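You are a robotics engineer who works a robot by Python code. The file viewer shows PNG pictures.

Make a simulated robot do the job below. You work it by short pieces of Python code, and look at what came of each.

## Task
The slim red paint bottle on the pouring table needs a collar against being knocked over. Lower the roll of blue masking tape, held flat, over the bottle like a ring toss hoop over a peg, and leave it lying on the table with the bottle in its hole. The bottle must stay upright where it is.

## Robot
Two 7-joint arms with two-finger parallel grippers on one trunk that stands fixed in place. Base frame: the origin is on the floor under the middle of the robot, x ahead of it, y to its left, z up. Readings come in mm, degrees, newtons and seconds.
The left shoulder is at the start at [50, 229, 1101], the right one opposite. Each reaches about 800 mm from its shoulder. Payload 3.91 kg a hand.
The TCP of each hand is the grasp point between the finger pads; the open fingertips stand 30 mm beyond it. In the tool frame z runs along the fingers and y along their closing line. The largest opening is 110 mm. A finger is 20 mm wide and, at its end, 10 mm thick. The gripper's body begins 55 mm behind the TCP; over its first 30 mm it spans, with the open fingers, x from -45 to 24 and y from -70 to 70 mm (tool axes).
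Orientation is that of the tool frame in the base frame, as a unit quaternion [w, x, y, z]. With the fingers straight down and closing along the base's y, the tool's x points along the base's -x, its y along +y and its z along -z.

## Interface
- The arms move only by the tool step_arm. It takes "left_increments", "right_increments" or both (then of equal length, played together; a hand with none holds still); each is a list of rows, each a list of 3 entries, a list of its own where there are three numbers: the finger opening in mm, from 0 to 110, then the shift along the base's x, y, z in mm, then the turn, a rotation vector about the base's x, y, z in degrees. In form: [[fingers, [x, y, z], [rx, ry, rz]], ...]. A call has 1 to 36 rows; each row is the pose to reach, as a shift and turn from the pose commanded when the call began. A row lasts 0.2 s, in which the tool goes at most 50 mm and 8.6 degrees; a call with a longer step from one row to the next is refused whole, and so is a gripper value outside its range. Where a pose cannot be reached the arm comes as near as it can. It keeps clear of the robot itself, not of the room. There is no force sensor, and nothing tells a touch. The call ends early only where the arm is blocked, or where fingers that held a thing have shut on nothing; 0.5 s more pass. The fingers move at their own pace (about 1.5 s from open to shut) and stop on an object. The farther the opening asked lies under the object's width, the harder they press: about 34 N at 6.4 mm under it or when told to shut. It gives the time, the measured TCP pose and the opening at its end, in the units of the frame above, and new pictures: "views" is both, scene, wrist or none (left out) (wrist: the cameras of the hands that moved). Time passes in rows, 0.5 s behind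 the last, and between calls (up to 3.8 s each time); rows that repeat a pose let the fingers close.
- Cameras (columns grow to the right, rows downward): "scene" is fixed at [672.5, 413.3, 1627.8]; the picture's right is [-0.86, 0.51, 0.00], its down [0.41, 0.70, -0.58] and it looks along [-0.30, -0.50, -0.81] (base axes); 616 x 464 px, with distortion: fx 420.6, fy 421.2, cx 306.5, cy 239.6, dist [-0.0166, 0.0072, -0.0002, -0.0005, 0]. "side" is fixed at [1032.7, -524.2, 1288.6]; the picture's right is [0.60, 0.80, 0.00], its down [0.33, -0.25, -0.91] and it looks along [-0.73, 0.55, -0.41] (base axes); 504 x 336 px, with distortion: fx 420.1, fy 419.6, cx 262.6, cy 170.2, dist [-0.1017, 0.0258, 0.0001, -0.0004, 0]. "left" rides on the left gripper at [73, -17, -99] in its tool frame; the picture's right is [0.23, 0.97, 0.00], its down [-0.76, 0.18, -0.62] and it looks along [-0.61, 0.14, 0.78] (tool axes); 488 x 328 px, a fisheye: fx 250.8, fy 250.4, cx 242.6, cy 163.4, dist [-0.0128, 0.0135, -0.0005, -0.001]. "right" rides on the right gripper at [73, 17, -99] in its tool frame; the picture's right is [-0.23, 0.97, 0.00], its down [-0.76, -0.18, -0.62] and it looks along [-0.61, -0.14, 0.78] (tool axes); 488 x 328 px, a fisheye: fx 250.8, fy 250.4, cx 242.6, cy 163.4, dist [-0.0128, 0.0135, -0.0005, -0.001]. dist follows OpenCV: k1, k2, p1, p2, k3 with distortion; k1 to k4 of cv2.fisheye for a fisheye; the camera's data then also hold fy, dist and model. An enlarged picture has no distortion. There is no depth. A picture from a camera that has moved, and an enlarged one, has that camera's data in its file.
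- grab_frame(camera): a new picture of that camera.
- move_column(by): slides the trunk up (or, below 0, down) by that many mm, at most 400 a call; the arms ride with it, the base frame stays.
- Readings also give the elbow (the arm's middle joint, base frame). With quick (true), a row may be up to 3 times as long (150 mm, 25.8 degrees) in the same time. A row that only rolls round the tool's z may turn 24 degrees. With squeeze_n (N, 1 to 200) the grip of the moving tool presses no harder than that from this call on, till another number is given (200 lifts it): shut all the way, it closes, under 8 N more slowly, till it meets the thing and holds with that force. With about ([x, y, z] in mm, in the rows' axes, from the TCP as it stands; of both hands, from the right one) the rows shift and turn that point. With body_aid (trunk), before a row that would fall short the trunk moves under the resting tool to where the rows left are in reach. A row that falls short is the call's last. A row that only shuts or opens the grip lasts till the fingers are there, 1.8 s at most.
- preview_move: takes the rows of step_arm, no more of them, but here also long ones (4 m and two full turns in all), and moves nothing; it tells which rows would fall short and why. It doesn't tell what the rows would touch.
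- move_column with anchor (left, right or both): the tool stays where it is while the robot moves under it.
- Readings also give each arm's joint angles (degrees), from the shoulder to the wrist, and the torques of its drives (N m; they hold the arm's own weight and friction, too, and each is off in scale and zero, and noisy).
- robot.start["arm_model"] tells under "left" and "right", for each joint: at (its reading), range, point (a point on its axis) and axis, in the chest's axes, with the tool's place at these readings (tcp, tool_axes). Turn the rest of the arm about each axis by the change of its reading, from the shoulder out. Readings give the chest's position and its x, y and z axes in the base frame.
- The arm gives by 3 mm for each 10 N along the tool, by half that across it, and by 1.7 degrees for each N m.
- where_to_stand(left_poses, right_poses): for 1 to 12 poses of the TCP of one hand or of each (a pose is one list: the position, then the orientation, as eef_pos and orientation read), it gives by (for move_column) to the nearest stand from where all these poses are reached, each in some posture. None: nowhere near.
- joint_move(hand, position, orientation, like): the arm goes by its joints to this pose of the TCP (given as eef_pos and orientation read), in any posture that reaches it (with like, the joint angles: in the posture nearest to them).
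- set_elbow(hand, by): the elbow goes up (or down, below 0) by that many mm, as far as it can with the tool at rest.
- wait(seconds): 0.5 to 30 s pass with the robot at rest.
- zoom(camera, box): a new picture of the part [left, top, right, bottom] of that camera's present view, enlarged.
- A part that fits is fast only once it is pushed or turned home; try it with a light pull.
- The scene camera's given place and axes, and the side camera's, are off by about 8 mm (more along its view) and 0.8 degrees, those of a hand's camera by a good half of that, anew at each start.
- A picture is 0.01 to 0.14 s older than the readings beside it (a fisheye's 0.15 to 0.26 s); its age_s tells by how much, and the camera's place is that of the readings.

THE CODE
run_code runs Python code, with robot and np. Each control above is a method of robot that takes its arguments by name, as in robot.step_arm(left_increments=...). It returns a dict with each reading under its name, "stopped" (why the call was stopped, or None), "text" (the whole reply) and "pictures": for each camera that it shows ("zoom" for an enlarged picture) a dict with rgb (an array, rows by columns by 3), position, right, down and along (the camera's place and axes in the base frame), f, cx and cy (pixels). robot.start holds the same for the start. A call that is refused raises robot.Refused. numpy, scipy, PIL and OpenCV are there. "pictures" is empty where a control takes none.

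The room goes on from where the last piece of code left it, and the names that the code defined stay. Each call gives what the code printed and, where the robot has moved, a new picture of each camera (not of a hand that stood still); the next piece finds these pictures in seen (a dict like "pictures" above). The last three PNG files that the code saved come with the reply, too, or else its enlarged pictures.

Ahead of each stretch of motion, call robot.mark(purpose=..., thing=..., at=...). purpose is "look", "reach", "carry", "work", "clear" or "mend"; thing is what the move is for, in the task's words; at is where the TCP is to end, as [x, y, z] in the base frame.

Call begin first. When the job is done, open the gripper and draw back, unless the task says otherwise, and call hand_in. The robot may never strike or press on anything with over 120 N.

Request:
begin()

```text
The code runs in /workdir/runs/start0.
t: 0.0
left_eef_pos: [383.9, 160.9, 1158.6]
left_orientation: [0.0, 0.0, 1.0, 0.0]
left_opening: 110.0
left_joint angles: [120.9, 39.6, -82.7, 100.5, 120.0, -110.7, 68.0]
left_joint torques: [10.5, -1.01, 4.98, -2.28, 0.02, -0.09, -0.09]
left_elbow: [264.6, 410.8, 1232.1]
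right_eef_pos: [413.7, -244.9, 1101.5]
right_orientation: [0.0, 0.001, 1.0, 0.001]
right_opening: 109.9
right_joint angles: [104.3, 51.3, -72.7, 103.0, -73.5, 115.2, -123.1]
right_joint torques: [13.55, -2.49, 6.28, -0.8, 0.05, 0.12, -0.02]
right_elbow: [250.2, -460.5, 1162.0]
trunk travel left (down, up): [-321.0, 182.0]
chest position: [0.8, -0.1, 1101.2]
chest axes: [[1.0, -0.0002, 0.0], [0.0002, 1.0, 0.0], [0.0, 0.0, 1.0]]
at 0 s; pictures: scene, right, left, side
```

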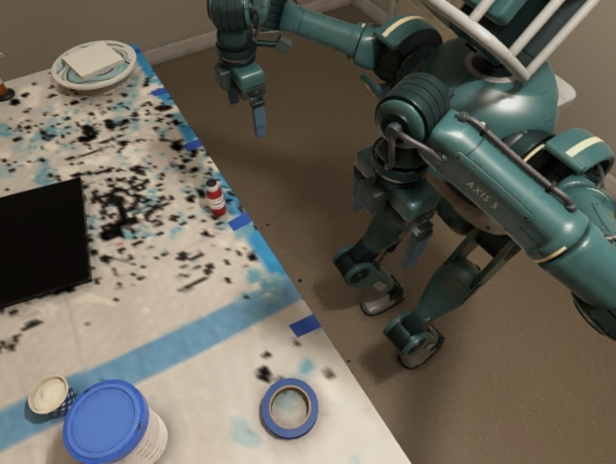

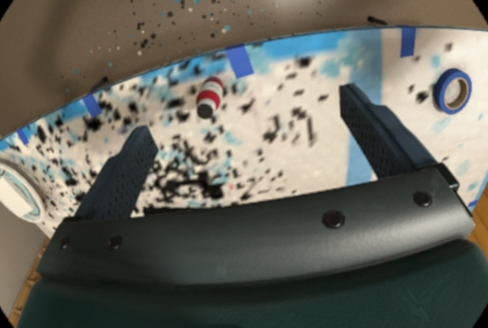

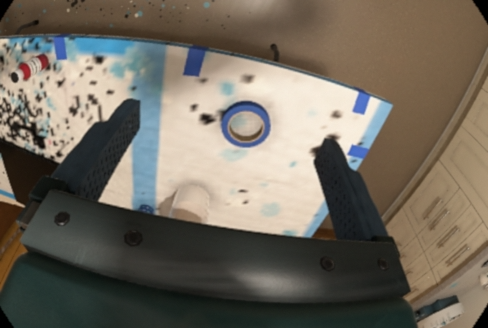

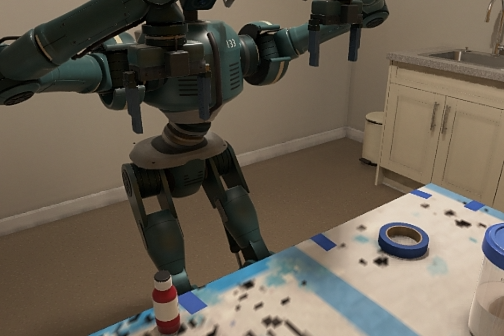

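```python
import cv2, json
from PIL import Image
st=robot.start
print(st.keys())
for k,v in st['pictures'].items():
    print(k,{a:(b if a!='rgb' else b.shape) for a,b in v.items()})
print(st['arm_model'])
Z={}
def zoom(name,cam,box):
    r=robot.zoom(camera=cam,box=box)
    p=r['pictures']['zoom']; Z[name]=p
    Image.fromarray(p['rgb']).save(name+'.png')
    print(name,{a:(b if a!='rgb' else b.shape) for a,b in p.items()})
    return p
zoom('sc_tape','scene',[245,365,335,455])
zoom('sc_bot','scene',[175,160,255,240])
zoom('sd_bot','side',[126,256,206,336])
```

```text
dict_keys(['stopped', 'text', 't', 'left_eef_pos', 'left_orientation', 'left_opening', 'left_joint angles', 'left_joint torques', 'left_elbow', 'right_eef_pos', 'right_orientation', 'right_opening', 'right_joint angles', 'right_joint torques', 'right_elbow', 'trunk travel left (down, up)', 'chest position', 'chest axes', 'pictures', 'arm_model'])
scene {'position': array([ 672.5,  413.3, 1627.8]), 'right': array([-0.86  ,  0.5103,  0.    ]), 'down': array([ 0.4144,  0.6984, -0.5836]), 'along': array([-0.2978, -0.5019, -0.8121]), 'f': 420.6, 'cx': 306.5, 'cy': 239.6, 'fy': 421.2, 'dist': array([-0.0166,  0.0072, -0.0002, -0.0005,  0.    ]), 'model': 'radial', 'age_s': 0.025, 'rgb': (464, 616, 3)}
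right {'position': array([ 341.1, -226.7, 1200. ]), 'right': array([ 0.2283,  0.9736, -0.    ]), 'down': array([ 0.7608, -0.1784,  0.6239]), 'along': array([ 0.6075, -0.1425, -0.7815]), 'f': 250.8, 'cx': 242.6, 'cy': 163.4, 'fy': 250.4, 'dist': array([-0.0128,  0.0135, -0.0005, -0.001 ]), 'model': 'fisheye', 'age_s': 0.253, 'rgb': (328, 488, 3)}
left {'position': array([ 310.4,  143.7, 1257. ]), 'right': array([-2.267e-01,  9.739e-01, -7.000e-04]), 'down': array([0.7613, 0.1776, 0.6236]), 'along': array([ 0.6075,  0.1408, -0.7818]), 'f': 250.8, 'cx': 242.6, 'cy': 163.4, 'fy': 250.4, 'dist': array([-0.0128,  0.0135, -0.0005, -0.001 ]), 'model': 'fisheye', 'age_s': 0.172, 'rgb': (328, 488, 3)}
side {'position': array([1032.7, -524.2, 1288.6]), 'right': array([0.6043, 0.7967, 0.    ]), 'down': array([ 0.3266, -0.2477, -0.9121]), 'along': array([-0.7267,  0.5512, -0.4099]), 'f': 420.1, 'cx': 262.6, 'cy': 170.2, 'fy': 419.6, 'dist': array([-1.017e-01,  2.580e-02,  1.000e-04, -4.000e-04,  0.000e+00]), 'model': 'radial', 'age_s': 0.044, 'rgb': (336, 504, 3)}
{'left': {'at': [120.89, 39.6, -82.73, 100.45, 120.0, -110.74, 68.03], 'range': [[-66.0, 170.0], [-23.0, 147.0], [-147.0, 147.0], [2.0, 144.0], [-164.0, 164.0], [-115.0, 115.0], [-172.0, 172.0]], 'point': [[50.0, 164.6, 0.0], [50.0, 229.0, 0.0], [111.5, 288.3, 36.8], [264.5, 411.3, 131.3], [312.9, 337.8, 174.7], [384.2, 160.9, 246.9], [384.2, 160.9, 191.9]], 'axis': [[0.0, -1.0, 0.0], [-0.5134, 0.0, 0.8582], [-0.6613, -0.6374, -0.3956], [0.5785, -0.0975, -0.8099], [-0.3497, 0.8673, -0.3542], [-0.9275, -0.3739, 0.0], [0.0, 0.0001, 1.0]], 'slides': [False, False, False, False, False, False, False], 'tcp': [384.2, 160.8, 56.9], 'tool_axes': [[-1.0, 0.0002, 0.0], [0.0002, 1.0, -0.0001], [0.0, -0.0001, -1.0]]}, 'right': {'at': [104.34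, 51.33, -72.71, 103.04, -73.46, 115.16, -123.08], 'range': [[-66.0, 170.0], [-23.0, 147.0], [-147.0, 147.0], [2.0, 144.0], [-164.0, 164.0], [-115.0, 115.0], [-172.0, 172.0]], 'point': [[50.0, -164.6, 0.0], [50.0, -229.0, 0.0], [106.3, -301.6, 14.4], [250.7, -459.1, 57.4], [312.9, -398.9, 103.4], [414.0, -244.4, 190.2], [414.0, -244.4, 135.2]], 'axis': [[0.0, -1.0, 0.0], [0.2477, 0.0, -0.9688], [0.6054, -0.7807, 0.1548], [-0.4613, -0.1857, 0.8676], [0.4953, 0.7574, 0.4255], [-0.837, 0.5472, 0.0002], [0.0, 0.0004, -1.0]], 'slides': [False, False, False, False, False, False, False], 'tcp': [414.0, -244.3, 0.2], 'tool_axes': [[-1.0, 0.0017, 0.0], [0.0017, 1.0, 0.0004], [0.0, 0.0004, -1.0]]}}
sc_tape {'position': array([ 672.5,  413.3, 1627.8]), 'right': array([-0.86  ,  0.5103,  0.    ]), 'down': array([ 0.4144,  0.6984, -0.5836]), 'along': array([-0.2978, -0.5019, -0.8121]), 'f': 2145.2, 'cx': 392.0, 'cy': -639.9, 'age_s': 0.025, 'rgb': (462, 616, 3)}
sc_bot {'position': array([ 672.5,  413.3, 1627.8]), 'right': array([-0.86  ,  0.5103,  0.    ]), 'down': array([ 0.4144,  0.6984, -0.5836]), 'along': array([-0.2978, -0.5019, -0.8121]), 'f': 2428.1, 'cx': 836.6, 'cy': 459.5, 'age_s': 0.025, 'rgb': (462, 616, 3)}
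sd_bot {'position': array([1032.7, -524.2, 1288.6]), 'right': array([0.6043, 0.7967, 0.    ]), 'down': array([ 0.3266, -0.2477, -0.9121]), 'along': array([-0.7267,  0.5512, -0.4099]), 'f': 1661.3, 'cx': 641.5, 'cy': -342.0, 'age_s': 0.044, 'rgb': (332, 504, 3)}
at 0 s; pictures: sc_tape.png, sc_bot.png, sd_bot.png
```

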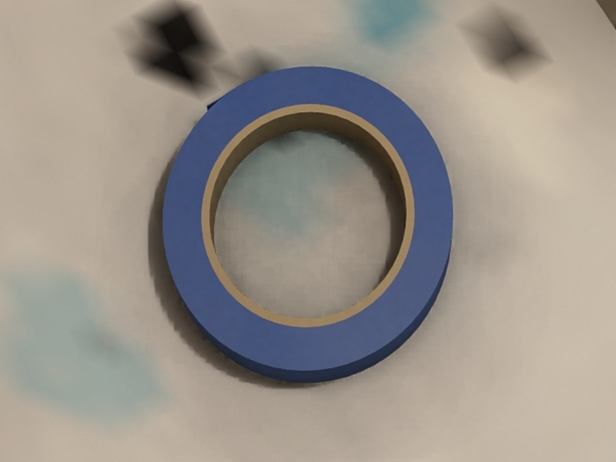

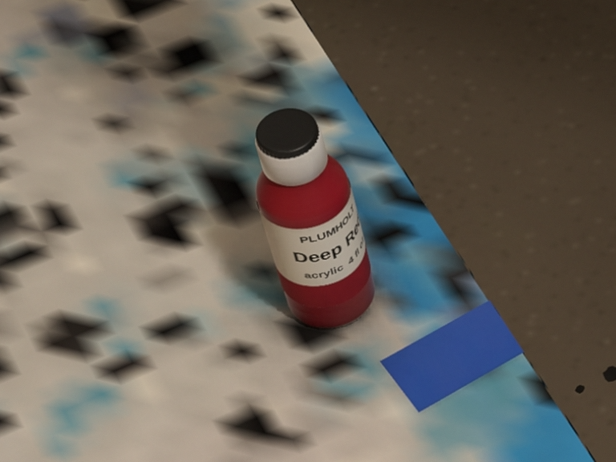

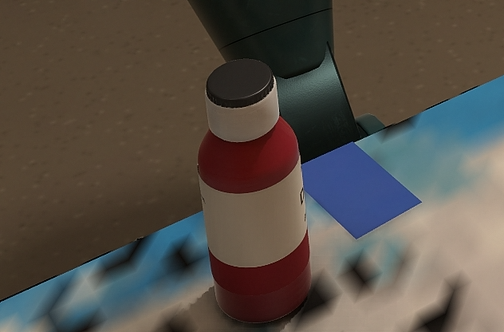

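```python
zoom('sd_tape','side',[364,210,444,270])
zoom('l_tape','left',[206,94,286,154])
zoom('r_bot','right',[170,67,250,127])
```

```text
sd_tape {'position': array([1032.7, -524.2, 1288.6]), 'right': array([0.6043, 0.7967, 0.    ]), 'down': array([ 0.3266, -0.2477, -0.9121]), 'along': array([-0.7267,  0.5512, -0.4099]), 'f': 2237.8, 'cx': -515.7, 'cy': -213.9, 'age_s': 0.044, 'rgb': (332, 504, 3)}
l_tape {'position': array([ 310.4,  143.7, 1257. ]), 'right': array([-2.267e-01,  9.739e-01, -7.000e-04]), 'down': array([0.7613, 0.1776, 0.6236]), 'along': array([ 0.6075,  0.1408, -0.7818]), 'f': 1476.4, 'cx': 222.7, 'cy': 483.9, 'age_s': 0.172, 'rgb': (488, 488, 3)}
r_bot {'position': array([ 341.1, -226.7, 1200. ]), 'right': array([ 0.2283,  0.9736, -0.    ]), 'down': array([ 0.7608, -0.1784,  0.6239]), 'along': array([ 0.6075, -0.1425, -0.7815]), 'f': 1409.8, 'cx': 443.8, 'cy': 642.3, 'age_s': 0.253, 'rgb': (488, 488, 3)}
at 0 s; pictures: sd_tape.png, l_tape.png, r_bot.png
```

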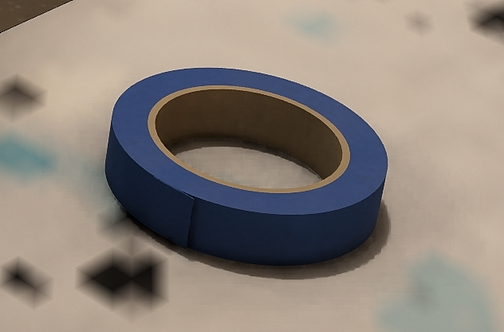

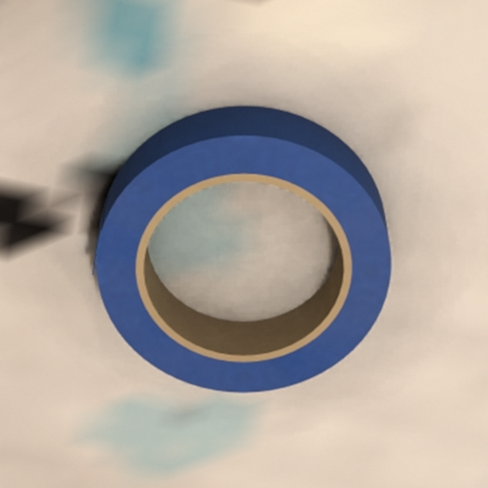

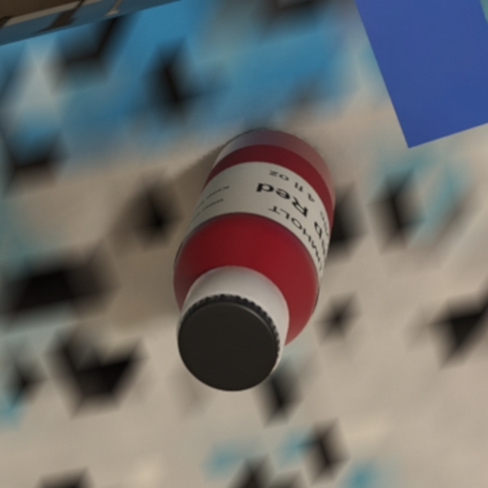

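```python
zoom('l_bot','left',[0,38,80,98])
zoom('r_tape','right',[408,60,488,120])
zoom('sc_all','scene',[130,130,450,464])
```

```text
l_bot {'position': array([ 310.4,  143.7, 1257. ]), 'right': array([-2.267e-01,  9.739e-01, -7.000e-04]), 'down': array([0.7613, 0.1776, 0.6236]), 'along': array([ 0.6075,  0.1408, -0.7818]), 'f': 535.1, 'cx': 906.7, 'cy': 563.0, 'age_s': 0.172, 'rgb': (488, 488, 3)}
r_tape {'position': array([ 341.1, -226.7, 1200. ]), 'right': array([ 0.2283,  0.9736, -0.    ]), 'down': array([ 0.7608, -0.1784,  0.6239]), 'along': array([ 0.6075, -0.1425, -0.7815]), 'f': 566.5, 'cx': -446.9, 'cy': 499.8, 'age_s': 0.253, 'rgb': (488, 488, 3)}
sc_all {'position': array([ 672.5,  413.3, 1627.8]), 'right': array([-0.86  ,  0.5103,  0.    ]), 'down': array([ 0.4144,  0.6984, -0.5836]), 'along': array([-0.2978, -0.5019, -0.8121]), 'f': 579.7, 'cx': 330.7, 'cy': 151.2, 'age_s': 0.025, 'rgb': (462, 616, 3)}
at 0 s; pictures: l_bot.png, r_tape.png, sc_all.png
```

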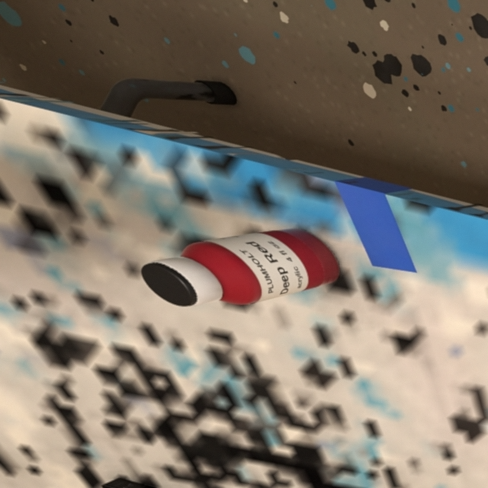

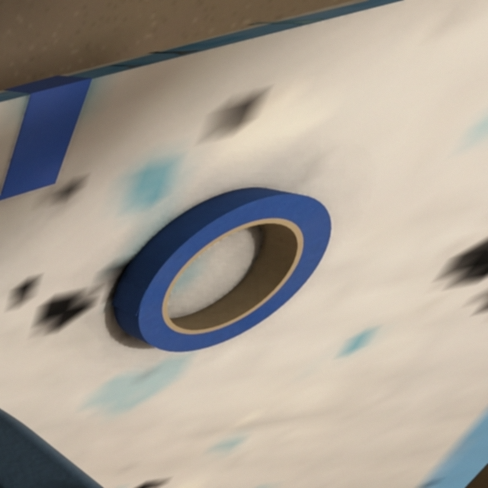

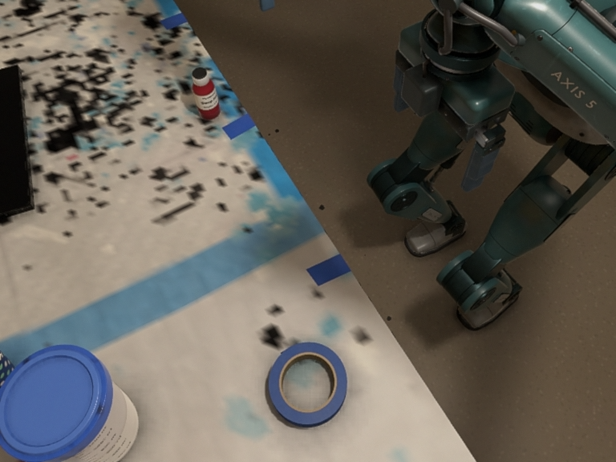

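```python
def ray(p,u,v):
    d=p['along']+p['right']*(u-p['cx'])/p['f']+p['down']*(v-p['cy'])/p.get('fy',p['f'])
    return p['position'],d/np.linalg.norm(d)
def tri(obs):
    A=np.zeros((3,3));b=np.zeros(3);R=[]
    for n,u,v in obs:
        o,d=ray(Z[n],u,v);M=np.eye(3)-np.outer(d,d);A+=M;b+=M@o;R.append((o,M))
    x=np.linalg.solve(A,b)
    return x.round(1),[(M@(x-o)).round(1) for o,M in R]
def onz(p,u,v,z):
    o,d=ray(p,u,v);return o+d*(z-o[2])/d[2]
def proj(p,X):
    D=np.asarray(X)-p['position'];z=D@p['along']
    return np.stack([p['cx']+p['f']*(D@p['right'])/z,p['cy']+p.get('fy',p['f'])*(D@p['down'])/z],-1)
print(tri([('sc_tape',308,216),('sd_tape',249,138),('l_tape',244,267),('r_tape',233,276)]))
print(tri([('sc_bot',287,131),('sd_bot',240,81),('r_bot',229,345),('l_bot',168,284)]))
# tape corners
print(tri([('sc_bot',381,361),('r_bot',409,147),('l_bot',373,266)]))
print(tri([('sc_bot',419,411),('sd_bot',422,203),('l_bot',417,271)]))
print(tri([('sc_bot',381,361),('sd_bot',358,239),('r_bot',409,147),('l_bot',373,266)]))
```

```text
(array([586.9, 218. , 770.4]), [array([-4.6,  4.2, -0.5]), array([-3. ,  1.3,  4.4]), array([1.6, 2.4, 1.2]), array([ 6. , -8. , -5.1])])
(array([ 501.3, -326.4,  857. ]), [array([-4.7,  5. , -3.9]), array([-0.5, -1. ,  0.2]), array([ 4. , -3.8,  2.9]), array([ 1.1, -0.3,  0.8])])
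(array([ 497.1, -277.7,  748.2]), [array([-5.,  5., -3.]), array([ 4.3, -3.9,  1.8]), array([ 0.7, -1.1,  1.1])])
(array([ 496.4, -246.7,  745.4]), [array([-2.2,  3.7, -2.3]), array([-0.7, -1.7, -0.2]), array([ 2.9, -1.9,  2.5])])
(array([ 497.8, -278.9,  745.6]), [array([-3.9,  5.4, -3.5]), array([-0.9,  0.1,  0.9]), array([ 4.2, -4.9,  1.9]), array([ 0.7, -0.6,  0.7])])
at 0 s; pictures: none, as the robot has not moved
```

```python
from scipy.optimize import least_squares
def fitc(P):
    A=np.c_[2*P[:,:2],np.ones(len(P))];s=np.linalg.lstsq(A,(P[:,:2]**2).sum(1),rcond=None)[0]
    return s[:2].round(1),round(2*np.sqrt(s[2]+s[0]**2+s[1]**2),1)
for n,lab,pts in [('sc_tape','out',[(163,218),(453,212),(311,66),(305,371)]),('sc_tape','in',[(209,218),(407,212),(311,111),(305,320)]),
 ('l_tape','out',[(96,268),(391,268),(244,135),(244,392)]),('l_tape','in',[(145,268),(343,268),(244,181),(244,355)]),
 ('sd_tape','out',[(112,116),(388,163),(215,68),(290,213)]),('sd_tape','in',[(155,121),(342,155),(220,89),(280,188)])]:
    print(n,lab,fitc(np.array([onz(Z[n],u,v,770.4) for u,v in pts])))
# bottle diam
for n,a,b,X in [('sd_bot',(198,165),(301,160),[501,-326,820]),('sc_bot',(258,205),(352,188),[501,-326,820]),('r_bot',(174,268),(320,290),[501,-326,820]),('r_bot',(178,340),(281,345),[501,-326,857])]:
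    p=Z[n];d1=ray(p,*a)[1];d2=ray(p,*b)[1]
    print(n,np.arccos(d1@d2)*np.linalg.norm(X-p['position']))
# tape height
p=Z['sd_tape'];T=onz(p,195,197,770.4)
for h in (20,22,24,26):print(h,proj(p,T-[0,0,h]))
# table edge
for n,pts in [('sc_all',[(175,0),(258,131),(350,270),(477,461)]),('sc_bot',[(292,0),(594,461)])]:
    print([onz(Z[n],u,v,746).round(0) for u,v in pts])
print('bucket lid',onz(Z['sc_all'],55,405,900))
```

```text
sc_tape out (array([590.8, 212.6]), np.float64(111.3))
sc_tape in (array([590.8, 212.7]), np.float64(76.2))
l_tape out (array([586.6, 215.7]), np.float64(111.3))
l_tape in (array([586.7, 215.9]), np.float64(75.1))
sd_tape out (array([592.7, 211. ]), np.float64(110.0))
sd_tape in (array([592.6, 210.8]), np.float64(74.9))
sd_bot 41.445797244409384
sc_bot 41.57756259644871
r_bot 41.97098859009516
r_bot 27.333874668368765
20 [188.55216999 238.37264254]
22 [187.91524723 242.46704907]
24 [187.27947548 246.55405636]
26 [186.64485164 250.63368445]
[array([ 439., -684.,  746.]), array([ 445., -244.,  746.]), array([444.,  90., 746.]), array([442., 413., 746.])]
[array([ 442., -527.,  746.]), array([ 443., -186.,  746.])]
bucket lid [871.99438883 114.14763778 900.        ]
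at 0 s; pictures: none, as the robot has not moved
```

```python
zoom('sd_rh','side',[70,0,280,140])
zoom('sc_rh','scene',[160,0,350,145])
zoom('sc_lh','scene',[300,120,500,275])
```

```text
sd_rh {'position': array([1032.7, -524.2, 1288.6]), 'right': array([0.6043, 0.7967, 0.    ]), 'down': array([ 0.3266, -0.2477, -0.9121]), 'along': array([-0.7267,  0.5512, -0.4099]), 'f': 950.6, 'cx': 457.9, 'cy': 400.1, 'age_s': 0.044, 'rgb': (332, 504, 3)}
sc_rh {'position': array([ 672.5,  413.3, 1627.8]), 'right': array([-0.86  ,  0.5103,  0.    ]), 'down': array([ 0.4144,  0.6984, -0.5836]), 'along': array([-0.2978, -0.5019, -0.8121]), 'f': 1331.3, 'cx': 471.5, 'cy': 761.2, 'age_s': 0.025, 'rgb': (462, 616, 3)}
sc_lh {'position': array([ 672.5,  413.3, 1627.8]), 'right': array([-0.86  ,  0.5103,  0.    ]), 'down': array([ 0.4144,  0.6984, -0.5836]), 'along': array([-0.2978, -0.5019, -0.8121]), 'f': 1249.6, 'cx': 28.8, 'cy': 356.3, 'age_s': 0.025, 'rgb': (462, 616, 3)}
at 0 s; pictures: sd_rh.png, sc_rh.png, sc_lh.png
```

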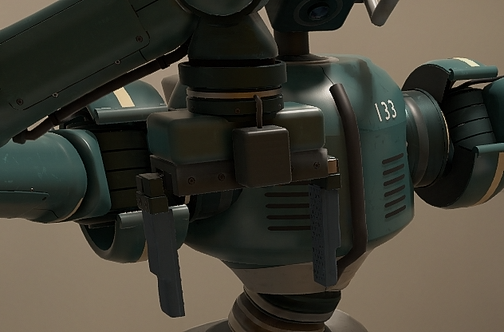

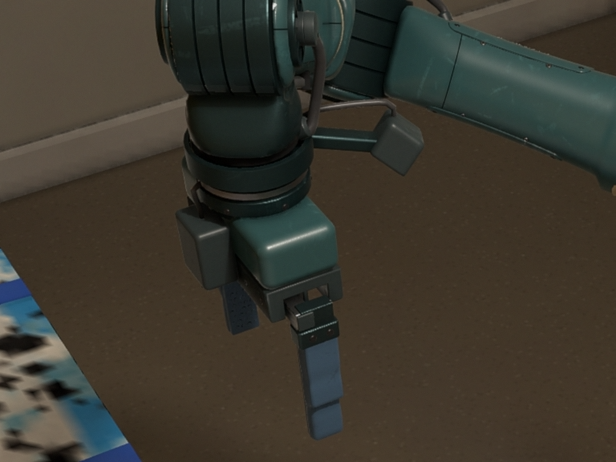

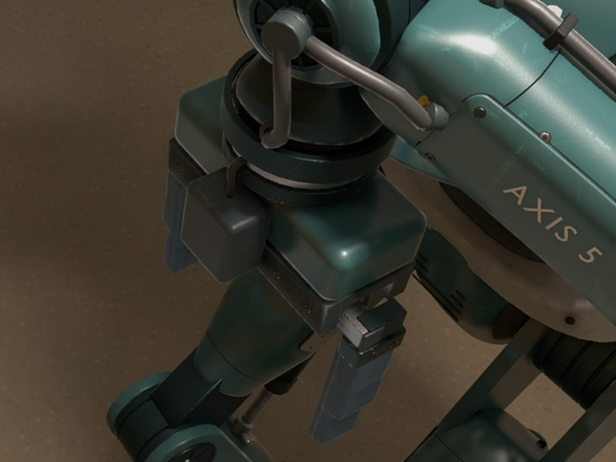

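```python
from scipy.spatial.transform import Rotation as Rot
def q2R(q): return Rot.from_quat([q[1],q[2],q[3],q[0]]).as_matrix()
def R2q(R):
    q=Rot.from_matrix(R).as_quat();return [q[3],q[0],q[1],q[2]]
def boxes(op,side=1):
    h=op/2
    B=[]
    for s in (1,-1):
        B.append(((-10,10),sorted((s*h,s*(h+10))),(0,30)))
        B.append(((-10,10),sorted((s*h,s*(h+15))),(-55,0)))
    B.append(((-24,24),(-62,62),(-105,-55)))
    B.append(((-45,-24),(-18,18),(-100,-60)))
    B.append(((65,97),(17*side-15,17*side+17),(-125,-90)))
    return B
def draw(p,P,R,op,name,side=1,extra=None):
    im=p['rgb'].copy()
    for bx in boxes(op,side):
        C=np.array([[x,y,z] for x in bx[0] for y in bx[1] for z in bx[2]])
        uv=proj(p,C@R.T+P)
        for i in range(8):
            for j in (1,2,4):
                if not i&j: cv2.line(im,tuple(np.int32(uv[i].round())),tuple(np.int32(uv[i|j].round())),(255,255,0),1)
    Image.fromarray(im).save(name+'.png')
PR=np.array(st['right_eef_pos']);RR=q2R(st['right_orientation'])
PL=np.array(st['left_eef_pos']);RL=q2R(st['left_orientation'])
zoom('sd_rf','side',[110,70,230,140])
draw(Z['sc_rh'],PR,RR,110,'o1');draw(Z['sd_rf'],PR,RR,110,'o2')
```

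```text
sd_rf {'position': array([1032.7, -524.2, 1288.6]), 'right': array([0.6043, 0.7967, 0.    ]), 'down': array([ 0.3266, -0.2477, -0.9121]), 'along': array([-0.7267,  0.5512, -0.4099]), 'f': 1724.3, 'cx': 637.9, 'cy': 437.7, 'age_s': 0.044, 'rgb': (332, 504, 3)}
at 0 s; pictures: sd_rf.png, o1.png, o2.png
```

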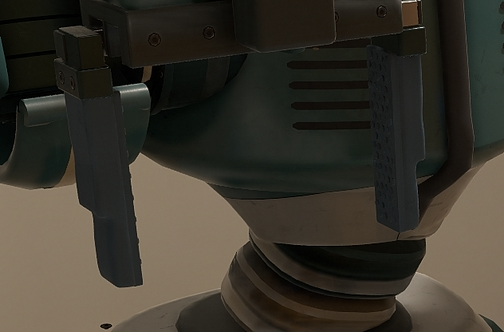

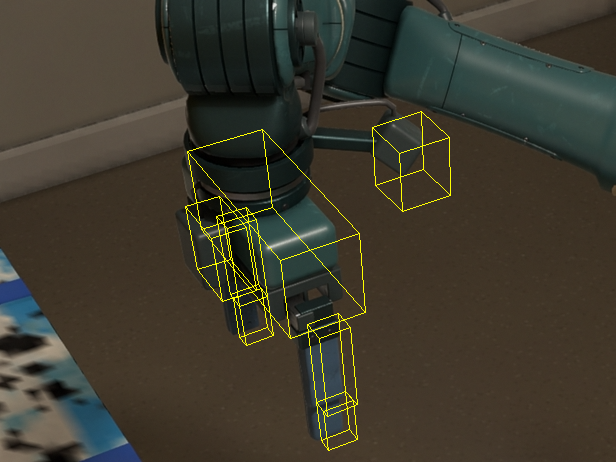

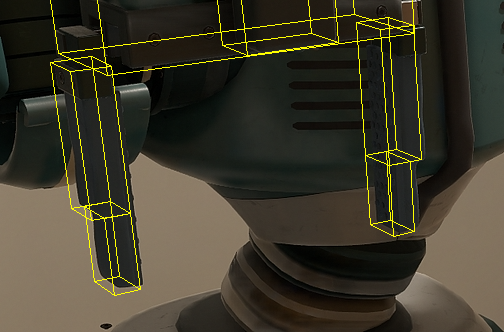

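```python
zoom('r_f1','right',[100,110,180,190])
zoom('r_f2','right',[320,70,400,150])
draw(Z['r_f1'],PR,RR,110,'o1');draw(Z['r_f2'],PR,RR,110,'o2')
a=np.hstack([Z['r_f1']['rgb'],Z['r_f2']['rgb']]);b=np.hstack([np.array(Image.open('o1.png')),np.array(Image.open('o2.png'))])
a=(255*(a/255.)**0.6).astype(np.uint8)
Image.fromarray(np.vstack([a,b])).save('o3.png')
```

```text
r_f1 {'position': array([ 341.1, -226.7, 1200. ]), 'right': array([ 0.2283,  0.9736, -0.    ]), 'down': array([ 0.7608, -0.1784,  0.6239]), 'along': array([ 0.6075, -0.1425, -0.7815]), 'f': 1227.2, 'cx': 801.4, 'cy': 320.4, 'age_s': 0.253, 'rgb': (488, 488, 3)}
r_f2 {'position': array([ 341.1, -226.7, 1200. ]), 'right': array([ 0.2283,  0.9736, -0.    ]), 'down': array([ 0.7608, -0.1784,  0.6239]), 'along': array([ 0.6075, -0.1425, -0.7815]), 'f': 1076.4, 'cx': -344.2, 'cy': 520.8, 'age_s': 0.253, 'rgb': (488, 488, 3)}
at 0 s; pictures: o1.png, o2.png, o3.png
```

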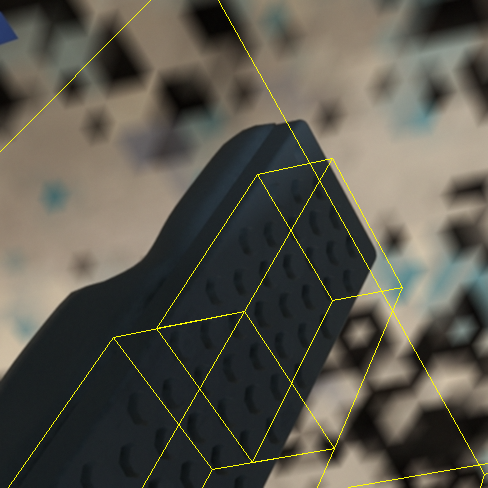

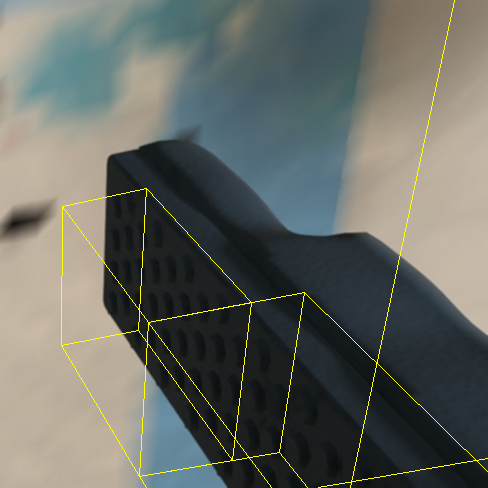

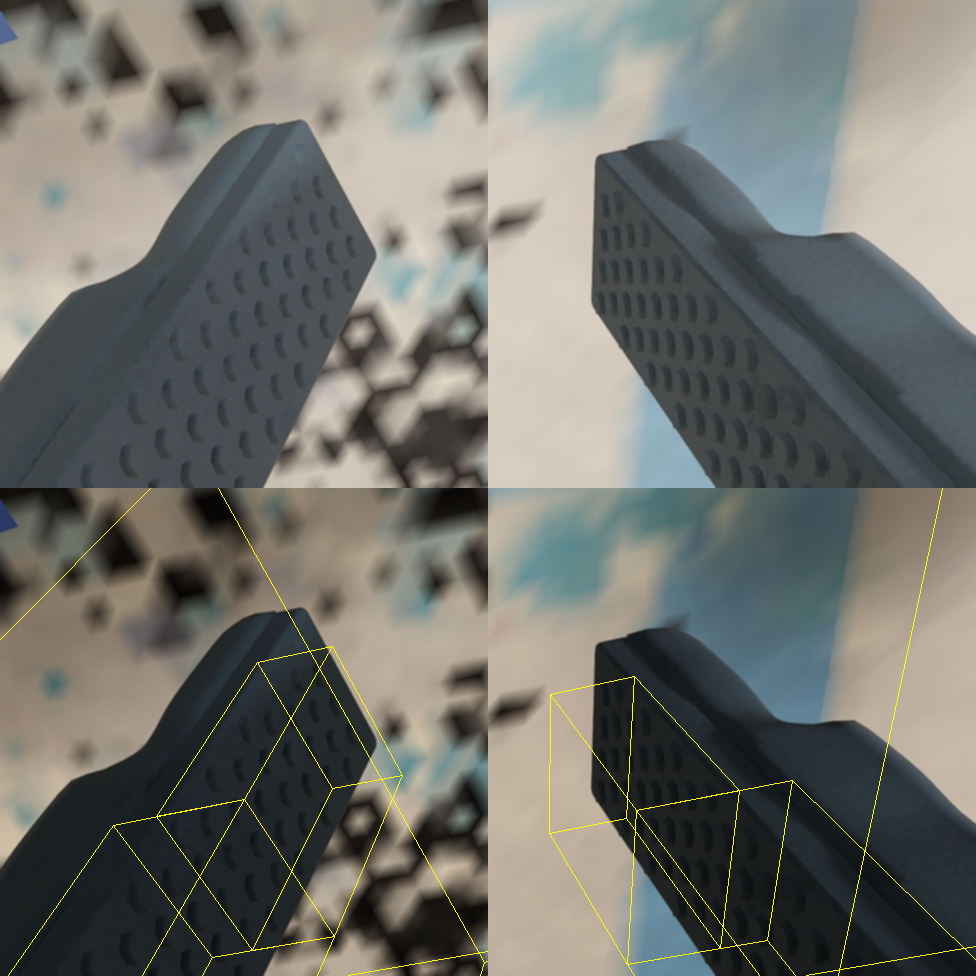

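```python
def zq(name,cam,box):
    r=robot.zoom(camera=cam,box=[int(b) for b in box]);Z[name]=r['pictures']['zoom'];Z[name]['cam']=cam;return Z[name]
def gam(a,g=0.6): return (255*(a/255.)**g).astype(np.uint8)
def save(name,*ims):
    Image.fromarray(np.hstack(ims)).save(name+'.png')
zq('l_f1','left',[88,80,168,160]);zq('l_f2','left',[295,120,375,200])
save('o1',gam(Z['l_f1']['rgb']),gam(Z['l_f2']['rgb']))
zq('sc_rf','scene',[205,80,295,148]);zq('sc_lf','scene',[335,185,455,275])
save('o2',gam(Z['sc_rf']['rgb']),gam(Z['sc_lf']['rgb']))
zq('sd_lf','side',[290,20,380,80])
save('o3',gam(Z['sd_rf']['rgb']),gam(Z['sd_lf']['rgb']))
C=np.array([[10,-55,30],[-10,-55,30],[10,55,30],[-10,55,30]])
for n,P,R in [('l_f1',PL,RL),('l_f2',PL,RL),('sc_rf',PR,RR),('sc_lf',PL,RL),('sd_rf',PR,RR),('sd_lf',PL,RL)]:
    print(n,proj(Z[n],C@R.T+P).round(0).tolist())
```

```text
l_f1 [[404.0, 156.0], [405.0, 299.0], [1248.0, 335.0], [1185.0, 450.0]]
l_f2 [[-765.0, -106.0], [-764.0, 59.0], [210.0, 100.0], [137.0, 234.0]]
sc_rf [[267.0, 170.0], [208.0, 191.0], [429.0, 372.0], [368.0, 395.0]]
sc_lf [[185.0, 124.0], [131.0, 150.0], [420.0, 388.0], [363.0, 419.0]]
sd_rf [[119.0, 276.0], [140.0, 289.0], [370.0, 224.0], [393.0, 236.0]]
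sd_lf [[121.0, 250.0], [156.0, 258.0], [309.0, 223.0], [344.0, 229.0]]
at 0 s; pictures: o1.png, o2.png, o3.png
```

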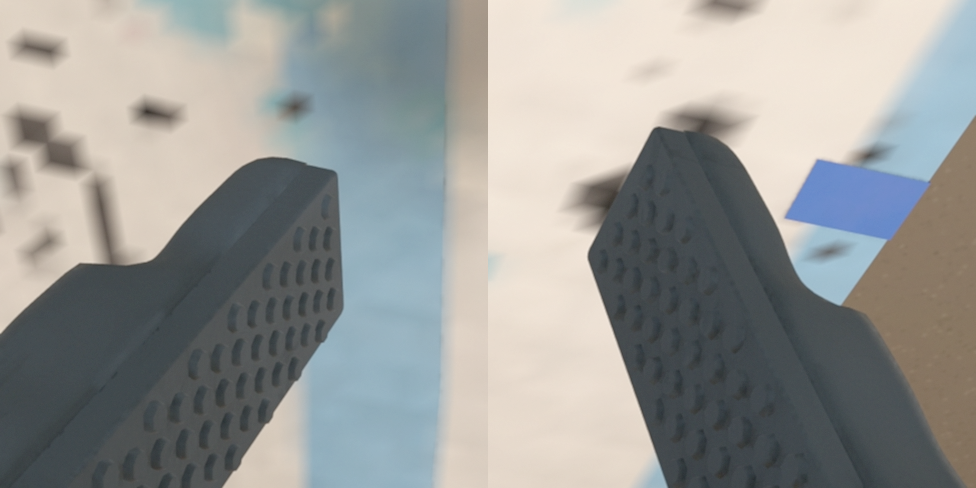

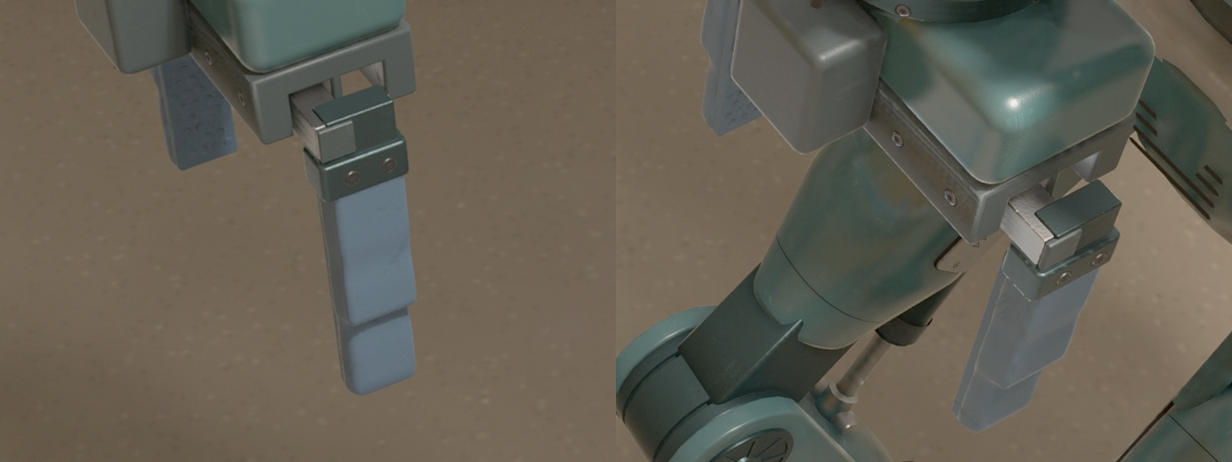

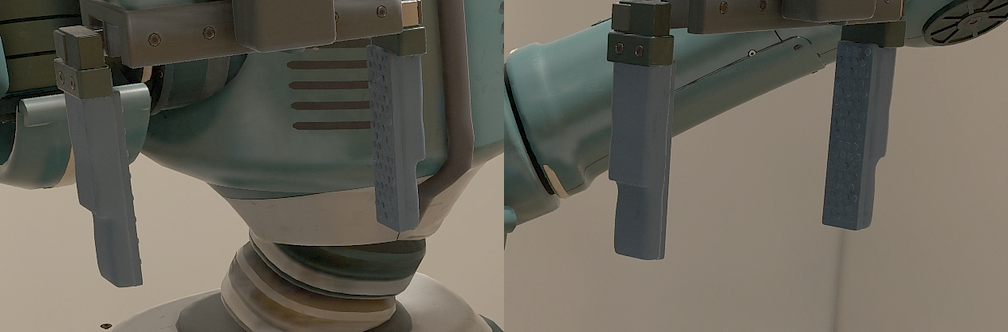

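```python
def projraw(p,X):
    D=np.asarray(X,float)-p['position'];c=np.stack([D@p['right'],D@p['down'],D@p['along']],-1).reshape(-1,1,3)
    K=np.array([[p['f'],0,p['cx']],[0,p['fy'],p['cy']],[0,0,1]])
    if p['model']=='fisheye': uv,_=cv2.fisheye.projectPoints(c,np.zeros(3),np.zeros(3),K,np.array(p['dist'],float))
    else: uv,_=cv2.projectPoints(c,np.zeros(3),np.zeros(3),K,np.array(p['dist'],float))
    return uv.reshape(-1,2)
def topdown(p,c,half=60,res=0.5):
    g=np.arange(-half,half+res/2,res);X,Y=np.meshgrid(g,g,indexing='ij')
    uv=proj(p,np.stack([c[0]-X,c[1]-Y,np.full_like(X,c[2])],-1)).astype(np.float32)
    return cv2.remap(p['rgb'],uv[...,0],uv[...,1],cv2.INTER_LINEAR)
pts=[(490,90),(500,190),(560,-150),(580,-70),(660,-250),(690,200),(640,-150),(575,115)]
cams=['scene','side','left','right'];rows=[];TD={}
for i,(x,y) in enumerate(pts):
    row=[]
    for cam in cams:
        p=st['pictures'][cam];H,W=p['rgb'].shape[:2]
        uv=projraw(p,[[x+a,y+b,746] for a in(-60,60) for b in(-60,60)])
        lo=np.maximum(uv.min(0),0);hi=np.minimum(uv.max(0),[W,H])
        if (hi-lo).min()<10: row.append(np.zeros((241,241,3),np.uint8));continue
        z=zq(f'{cam}_t{i}',cam,[lo[0],lo[1],hi[0],hi[1]]);TD[i,cam]=topdown(z,(x,y,746));row.append(TD[i,cam])
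    rows.append(np.vstack(row))
Image.fromarray(np.hstack(rows)).resize((1446,723)).save('o1.png')
```

```text
at 0 s; pictures: o1.png
```

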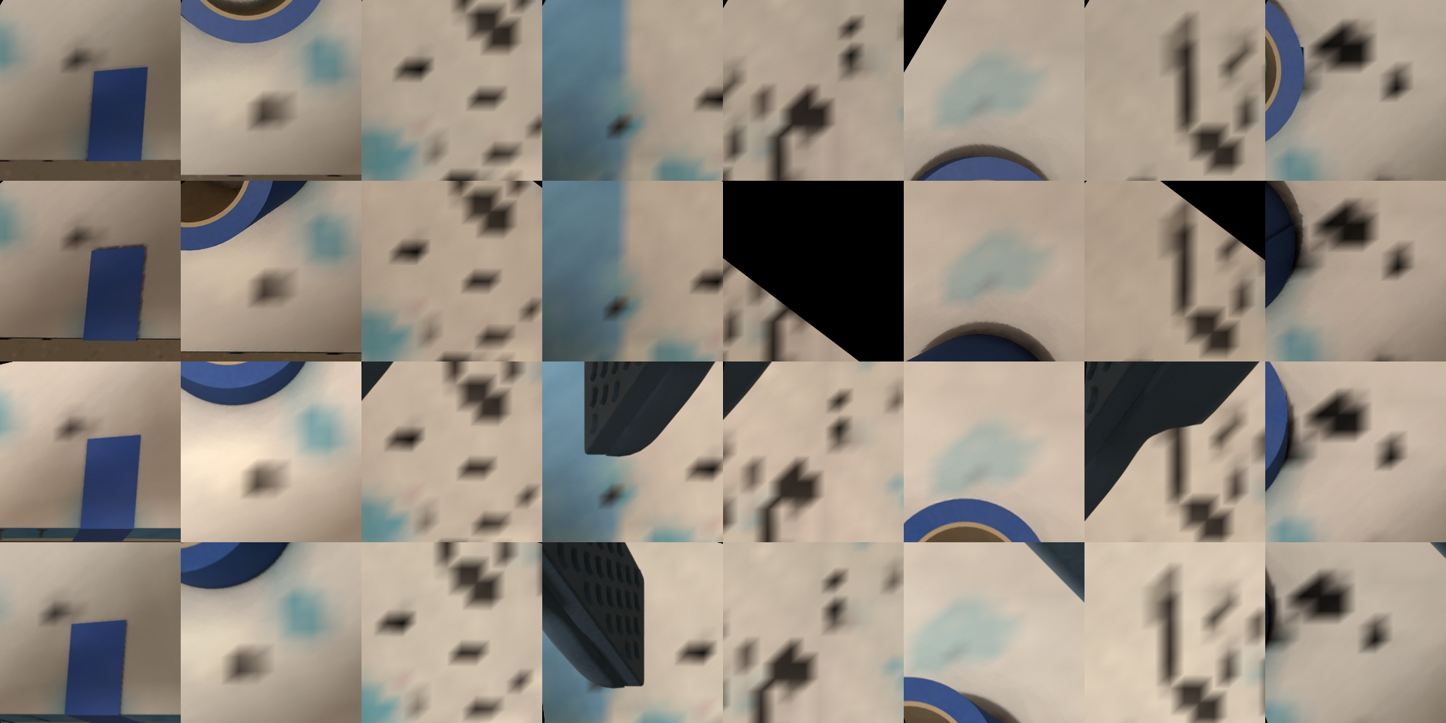

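```python
for n in Z:
    if 'cam' not in Z[n]: Z[n]['cam']={'sc':'scene','sd':'side','l':'left','r':'right'}[n.split('_')[0]]
# template centres in the scene patch (display coords /0.75)
tc={0:(105,75),1:(90,110),2:(52,69),3:(165,98),4:(100,85),5:(85,90),6:(130,140),7:(112,65)}
skip={(4,'side')}
TOBS=[]
for i,(x,y) in enumerate(pts):
    if i==3: continue
    u,v=[int(a/0.75) for a in tc[i]];h=40
    ref=cv2.cvtColor(TD[i,'scene'],cv2.COLOR_RGB2GRAY)[v-h:v+h+1,u-h:u+h+1]
    ob=[]
    for cam in cams:
        if (i,cam) in skip: continue
        m=cv2.matchTemplate(cv2.cvtColor(TD[i,cam],cv2.COLOR_RGB2GRAY),ref,cv2.TM_CCOEFF_NORMED)
        _,s,_,l=cv2.minMaxLoc(m)
        X=[x-((l[1]+h)*0.5-60),y-((l[0]+h)*0.5-60),746]
        if s>0.85: ob.append((f'{cam}_t{i}',*proj(Z[f'{cam}_t{i}'],X)))
        print(i,cam,round(s,2),X)
    TOBS.append(ob)
TOBS.append([('sc_bot',419,411),('sd_bot',422,203),('l_bot',417,271)])
TOBS.append([('sc_bot',381,361),('sd_bot',358,239),('r_bot',409,147),('l_bot',373,266)])
FOBS=[('r_f1',303,119,PR,RR,110,1,-1),('r_f1',377,256,PR,RR,110,-1,-1),('r_f2',107,155,PR,RR,110,1,1),('r_f2',103,303,PR,RR,110,-1,1),
('l_f1',337,170,PL,RL,110,1,-1),('l_f1',344,309,PL,RL,110,-1,-1),('l_f2',167,126,PL,RL,110,1,1),('l_f2',99,257,PL,RL,110,-1,1),
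('sc_rf',237,151,PR,RR,110,1,-1),('sc_rf',181,170,PR,RR,110,-1,-1),('sc_lf',103,137,PL,RL,110,-1,-1),
('sd_rf',143,285,PR,RR,110,-1,-1),('sd_rf',378,221,PR,RR,110,1,1),('sd_rf',399,232,PR,RR,110,-1,1),
('sd_lf',160,259,PL,RL,110,-1,-1),('sd_lf',318,224,PL,RL,110,1,1),('sd_lf',350,229,PL,RL,110,-1,1)]
# rim points: inner edge of blue = outer edge of core
def core_edge(n,c,rmax=None):
    im=cv2.GaussianBlur(Z[n]['rgb'].astype(np.float32),(0,0),0.7);b=im[...,2]-im[...,0];out=[]
    from scipy.ndimage import map_coordinates as mc
    for a in np.radians(np.arange(0,360,10)):
        r=np.arange(0,300,0.25);u=c[0]+r*np.cos(a);v=c[1]+r*np.sin(a);s=mc(b,[v,u],order=1)
        k=np.where(s>32)[0]
        if len(k)==0: continue
        k=k[0]
        while s[k]>5:k-=1
        out.append((u[k],v[k]))
    return np.array(out)
RIM={n:core_edge(n,c) for n,c in [('sc_tape',(308,216)),('sd_tape',(249,138)),('l_tape',(244,267)),('r_tape',(233,276))]}
BOBS=[('sc_bot',287,131),('sd_bot',240,80),('r_bot',229,346),('l_bot',168,284)]
def corr(p,c):
    M=np.stack([p['right'],p['down'],p['along']],1);M2=M@Rot.from_rotvec(np.radians(c[3:])).as_matrix()
    q=dict(p);q['position']=p['position']+M@c[:3];q['right'],q['down'],q['along']=M2.T;return q
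def ang(p,u,v,X):
    o,d=ray(p,u,v);e=(X-o)/np.linalg.norm(X-o);return (e-d)
def unpack(x):
    return {c:x[6*i:6*i+6] for i,c in enumerate(cams)},x[24:27],x[27],x[28:32],x[32:35],x[35:].reshape(-1,2)
def res(x):
    CC,F,zt,T,B,TP=unpack(x);r=[]
    for c in cams:
        s=1 if c in('scene','side') else .55
        r+=list(CC[c]/(s*np.array([5,5,8,.5,.5,.5])))
    r+=list((F-[10,0.5,30])/[1,1,1])
    Q={n:corr(p,CC[p['cam']]) for n,p in Z.items()}
    for n,u,v,P,R,op,sx,sy in FOBS:
        X=P+R@[sx*F[0],sy*(op/2+F[1]),F[2]];d=np.linalg.norm(X-Q[n]['position'])
        r+=list(ang(Q[n],u,v,X)*d/(0.3 if d<250 else 0.8))
    for ob,xy in zip(TOBS,TP):
        for n,u,v in ob: r+=list(ang(Q[n],u,v,np.r_[xy,zt])/0.001)
    for n,u,v in BOBS: r+=list(ang(Q[n],u,v,B)/0.0012)
    for n,uv in RIM.items():
        P=np.array([onz(Q[n],u,v,T[2]) for u,v in uv]);r+=list((np.linalg.norm(P[:,:2]-T[:2],axis=1)-T[3])/2.5)
    return np.array(r)
x0=np.r_[np.zeros(24),10,.5,30,746,588,216,770,41,501,-326,857,np.ravel([onz(Z[o[0][0]],*o[0][1:],746)[:2] for o in TOBS])]
S=least_squares(res,x0,loss='soft_l1');CC,F,zt,T,B,TP=unpack(S.x)
sd=np.sqrt(np.diag(np.linalg.inv(S.jac.T@S.jac)))
np.set_printoptions(precision=2,suppress=True)
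print(S.cost,CC,F,zt,T,B,sd[24:35],abs(S.fun).max())
```

```text
0 scene 1.0 [500.0, 80.0, 746]
0 side 0.99 [502.0, 81.5, 746]
0 left 1.0 [495.5, 84.5, 746]
0 right 1.0 [493.0, 95.0, 746]
1 scene 1.0 [487.0, 190.0, 746]
1 side 1.0 [489.5, 189.5, 746]
1 left 1.0 [482.5, 194.0, 746]
1 right 1.0 [479.5, 206.0, 746]
2 scene 1.0 [574.0, -124.5, 746]
2 side 1.0 [573.0, -122.0, 746]
2 left 1.0 [568.5, -118.5, 746]
2 right 1.0 [566.5, -112.5, 746]
4 scene 1.0 [663.5, -256.5, 746]
4 left 1.0 [656.0, -249.0, 746]
4 right 1.0 [656.0, -245.5, 746]
5 scene 1.0 [690.0, 203.5, 746]
5 side 0.98 [692.0, 199.0, 746]
5 left 0.98 [685.0, 206.5, 746]
5 right 0.98 [687.0, 221.0, 746]
6 scene 1.0 [607.0, -176.5, 746]
6 side 1.0 [605.0, -173.5, 746]
6 left 1.0 [600.5, -170.0, 746]
6 right 0.99 [600.0, -165.0, 746]
7 scene 1.0 [592.0, 100.5, 746]
7 side 1.0 [593.5, 99.0, 746]
7 left 1.0 [587.0, 104.0, 746]
7 right 1.0 [586.0, 115.0, 746]
15.452606628610136 {'scene': array([ 7.9 , -3.37, -1.4 , -0.58, -0.02,  0.13]), 'side': array([ 1.43, -0.68, -3.92, -0.13, -0.17, -0.42]), 'left': array([ 7.13, -2.76,  1.71, -0.14, -0.28, -0.27]), 'right': array([ 0.52,  4.47,  9.32,  0.44, -0.44, -0.4 ])} [ 9.7   0.93 29.94] 739.3922936645855 [587.78 220.11 764.77  41.21] [ 501.33 -325.93  853.26] [0.14 0.32 0.96 1.57 1.07 0.88 1.55 0.23 0.89 0.73 1.49] 2.5943071070904016
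at 0 s; pictures: none, as the robot has not moved
```

```python
def Rtool(psi,th):
    a,t=np.radians([psi,th]);h=np.array([np.cos(a),np.sin(a),0]);U=np.array([0,0,1.])
    z=np.sin(t)*h-np.cos(t)*U;x=np.cos(t)*h+np.sin(t)*U
    return np.stack([x,np.cross(z,x),z],1)
def hd(psi): return np.array([np.cos(np.radians(psi)),np.sin(np.radians(psi)),0])
def grasp_tcp(C,ztab,psi,h0=4.):
    R=Rtool(psi,45);return np.r_[C[:2],ztab+h0+28.3]+44.9*R[:,1]-10.9*hd(psi)
def ease(n,a=0.25):
    t=np.linspace(0,1,2001);v=np.clip(np.minimum(t,1-t)/a,0,1);v=v*v*(3-2*v);s=np.cumsum(v);s/=s[-1]
    return np.interp(np.arange(1,n+1)/n,t,s)
def mkrows(P0,R0,poses):
    rows=[[float(o),(P-P0).tolist(),np.degrees(Rot.from_matrix(R@R0.T).as_rotvec()).tolist()] for o,P,R in poses]
    Ps=[P0]+[p[1] for p in poses];Rs=[R0]+[p[2] for p in poses]
    print('max step',max(np.linalg.norm(a-b) for a,b in zip(Ps[1:],Ps)),max(np.degrees(Rot.from_matrix(a@b.T).magnitude()) for a,b in zip(Rs[1:],Rs)))
    return rows
def bez(Cs,s):
    Cs=[np.array(c,float) for c in Cs]
    while len(Cs)>1: Cs=[a*(1-s)+b*s for a,b in zip(Cs,Cs[1:])]
    return Cs[0]
PSI=30
G=grasp_tcp(T,zt,PSI);PRE=G+[0,0,60]-15*hd(PSI);print(G,PRE)
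poses=[(110+(46-110)*s,bez([PR,[500,-150,1020],PRE+[-10,-50,70],PRE],s),Rtool(180+(PSI-180)*s,45*s)) for s in ease(26)]
rows1=mkrows(PR,RR,poses)
r=robot.preview_move(right_increments=rows1);print(r['text'])
Gb=grasp_tcp(B,zt,PSI);Rg=Rtool(PSI,45)
more=poses+[(46,G,Rg),(20,G+[0,0,50],Rg),(20,Gb+[0,0,150],Rg),(20,Gb,Rg),(20,Gb-120*Rg[:,2],Rg)]
r=robot.preview_move(right_increments=mkrows(PR,RR,more));print(r['text'],r.keys())
```

```text
[600.79 175.78 771.69] [587.8  168.28 831.69]
max step 32.107873411145945 8.030506812960835
every row is in reach
max step 561.8187504659263 8.030506812960835
every row is in reach dict_keys(['stopped', 'text', 'every row is in reach', 'pictures'])
at 0 s; pictures: scene, side
```

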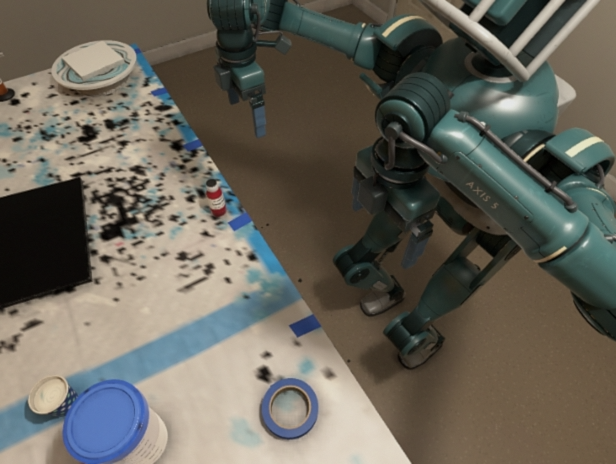

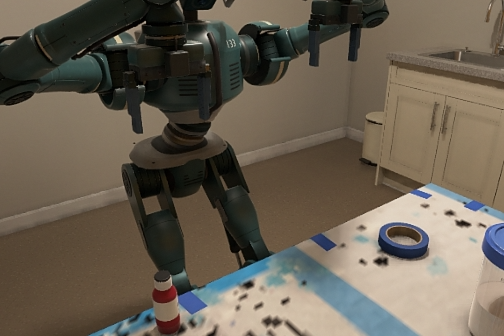

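```python
def Rs(s): return Rot.from_rotvec(Rg[:,1]*np.radians(45*s)).as_matrix()@Rtool(180+(PSI-180)*s,0)
print(Rs(1)-Rg)
poses=[(110+(46-110)*s,bez([PR,[490,-150,990],PRE+[-15,-70,45],PRE],s),Rs(s)) for s in ease(26)]
rows1=mkrows(PR,RR,poses)
print(min(np.linalg.norm(P-190*R[:,2]-[390,96,1128]) for o,P,R in poses))
print(robot.preview_move(right_increments=rows1)['text'])
```

```text
[[ 0.  0.  0.]
 [ 0. -0.  0.]
 [ 0.  0.  0.]]
max step 31.617922821499445 8.030506812960835
137.8538939423373
every row is in reach
at 0 s; pictures: scene, side
```

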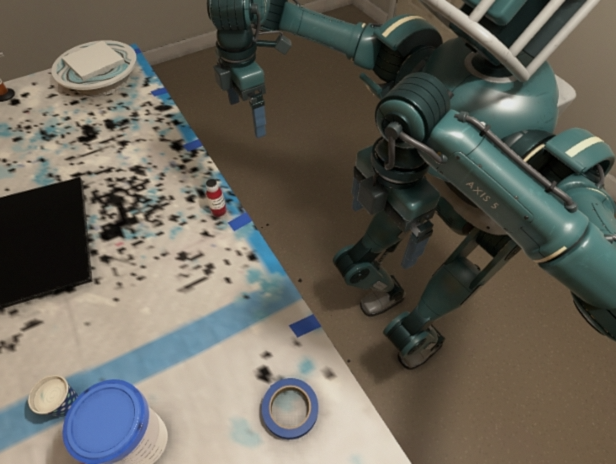

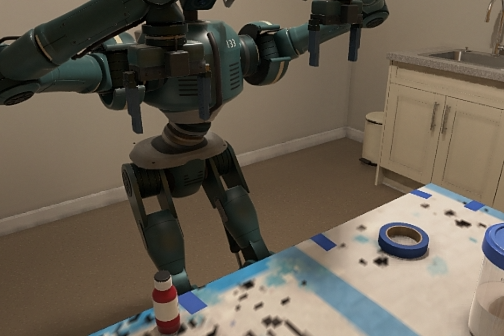

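```python
robot.mark(purpose="reach",thing="roll of blue masking tape",at=G.tolist())
r1=robot.step_arm(right_increments=rows1);print(r1['text'])
Pc,Rc=PRE.copy(),Rg.copy()
```

```text
t: 5.7
left_eef_pos: [383.9, 160.9, 1158.5]
left_orientation: [0.0, 0.0, 1.0, 0.0]
left_opening: 110.0
left_joint angles: [120.9, 39.6, -82.7, 100.5, 120.0, -110.7, 68.0]
left_joint torques: [10.4, -0.92, 5.13, -2.5, 0.03, -0.06, -0.07]
left_elbow: [264.6, 410.8, 1232.1]
right_eef_pos: [588.8, 168.6, 832.1]
right_orientation: [-0.1, 0.892, 0.241, 0.369]
right_opening: 46.5
right_joint angles: [71.3, -8.2, -88.5, 58.1, -141.4, 50.2, 50.7]
right_joint torques: [18.74, -2.84, 5.77, 3.65, -0.57, -0.28, 0.01]
right_elbow: [338.1, -164.0, 1003.0]
right joints allow a turn about the tool's z of: [140.0, -250.0]
trunk travel left (down, up): [-321.0, 182.0]
chest position: [0.8, -0.1, 1101.2]
chest axes: [[1.0, 0.0, 0.0], [0.0, 1.0, -0.0001], [0.0, 0.0001, 1.0]]
at 6 s; pictures: scene, right, side
```

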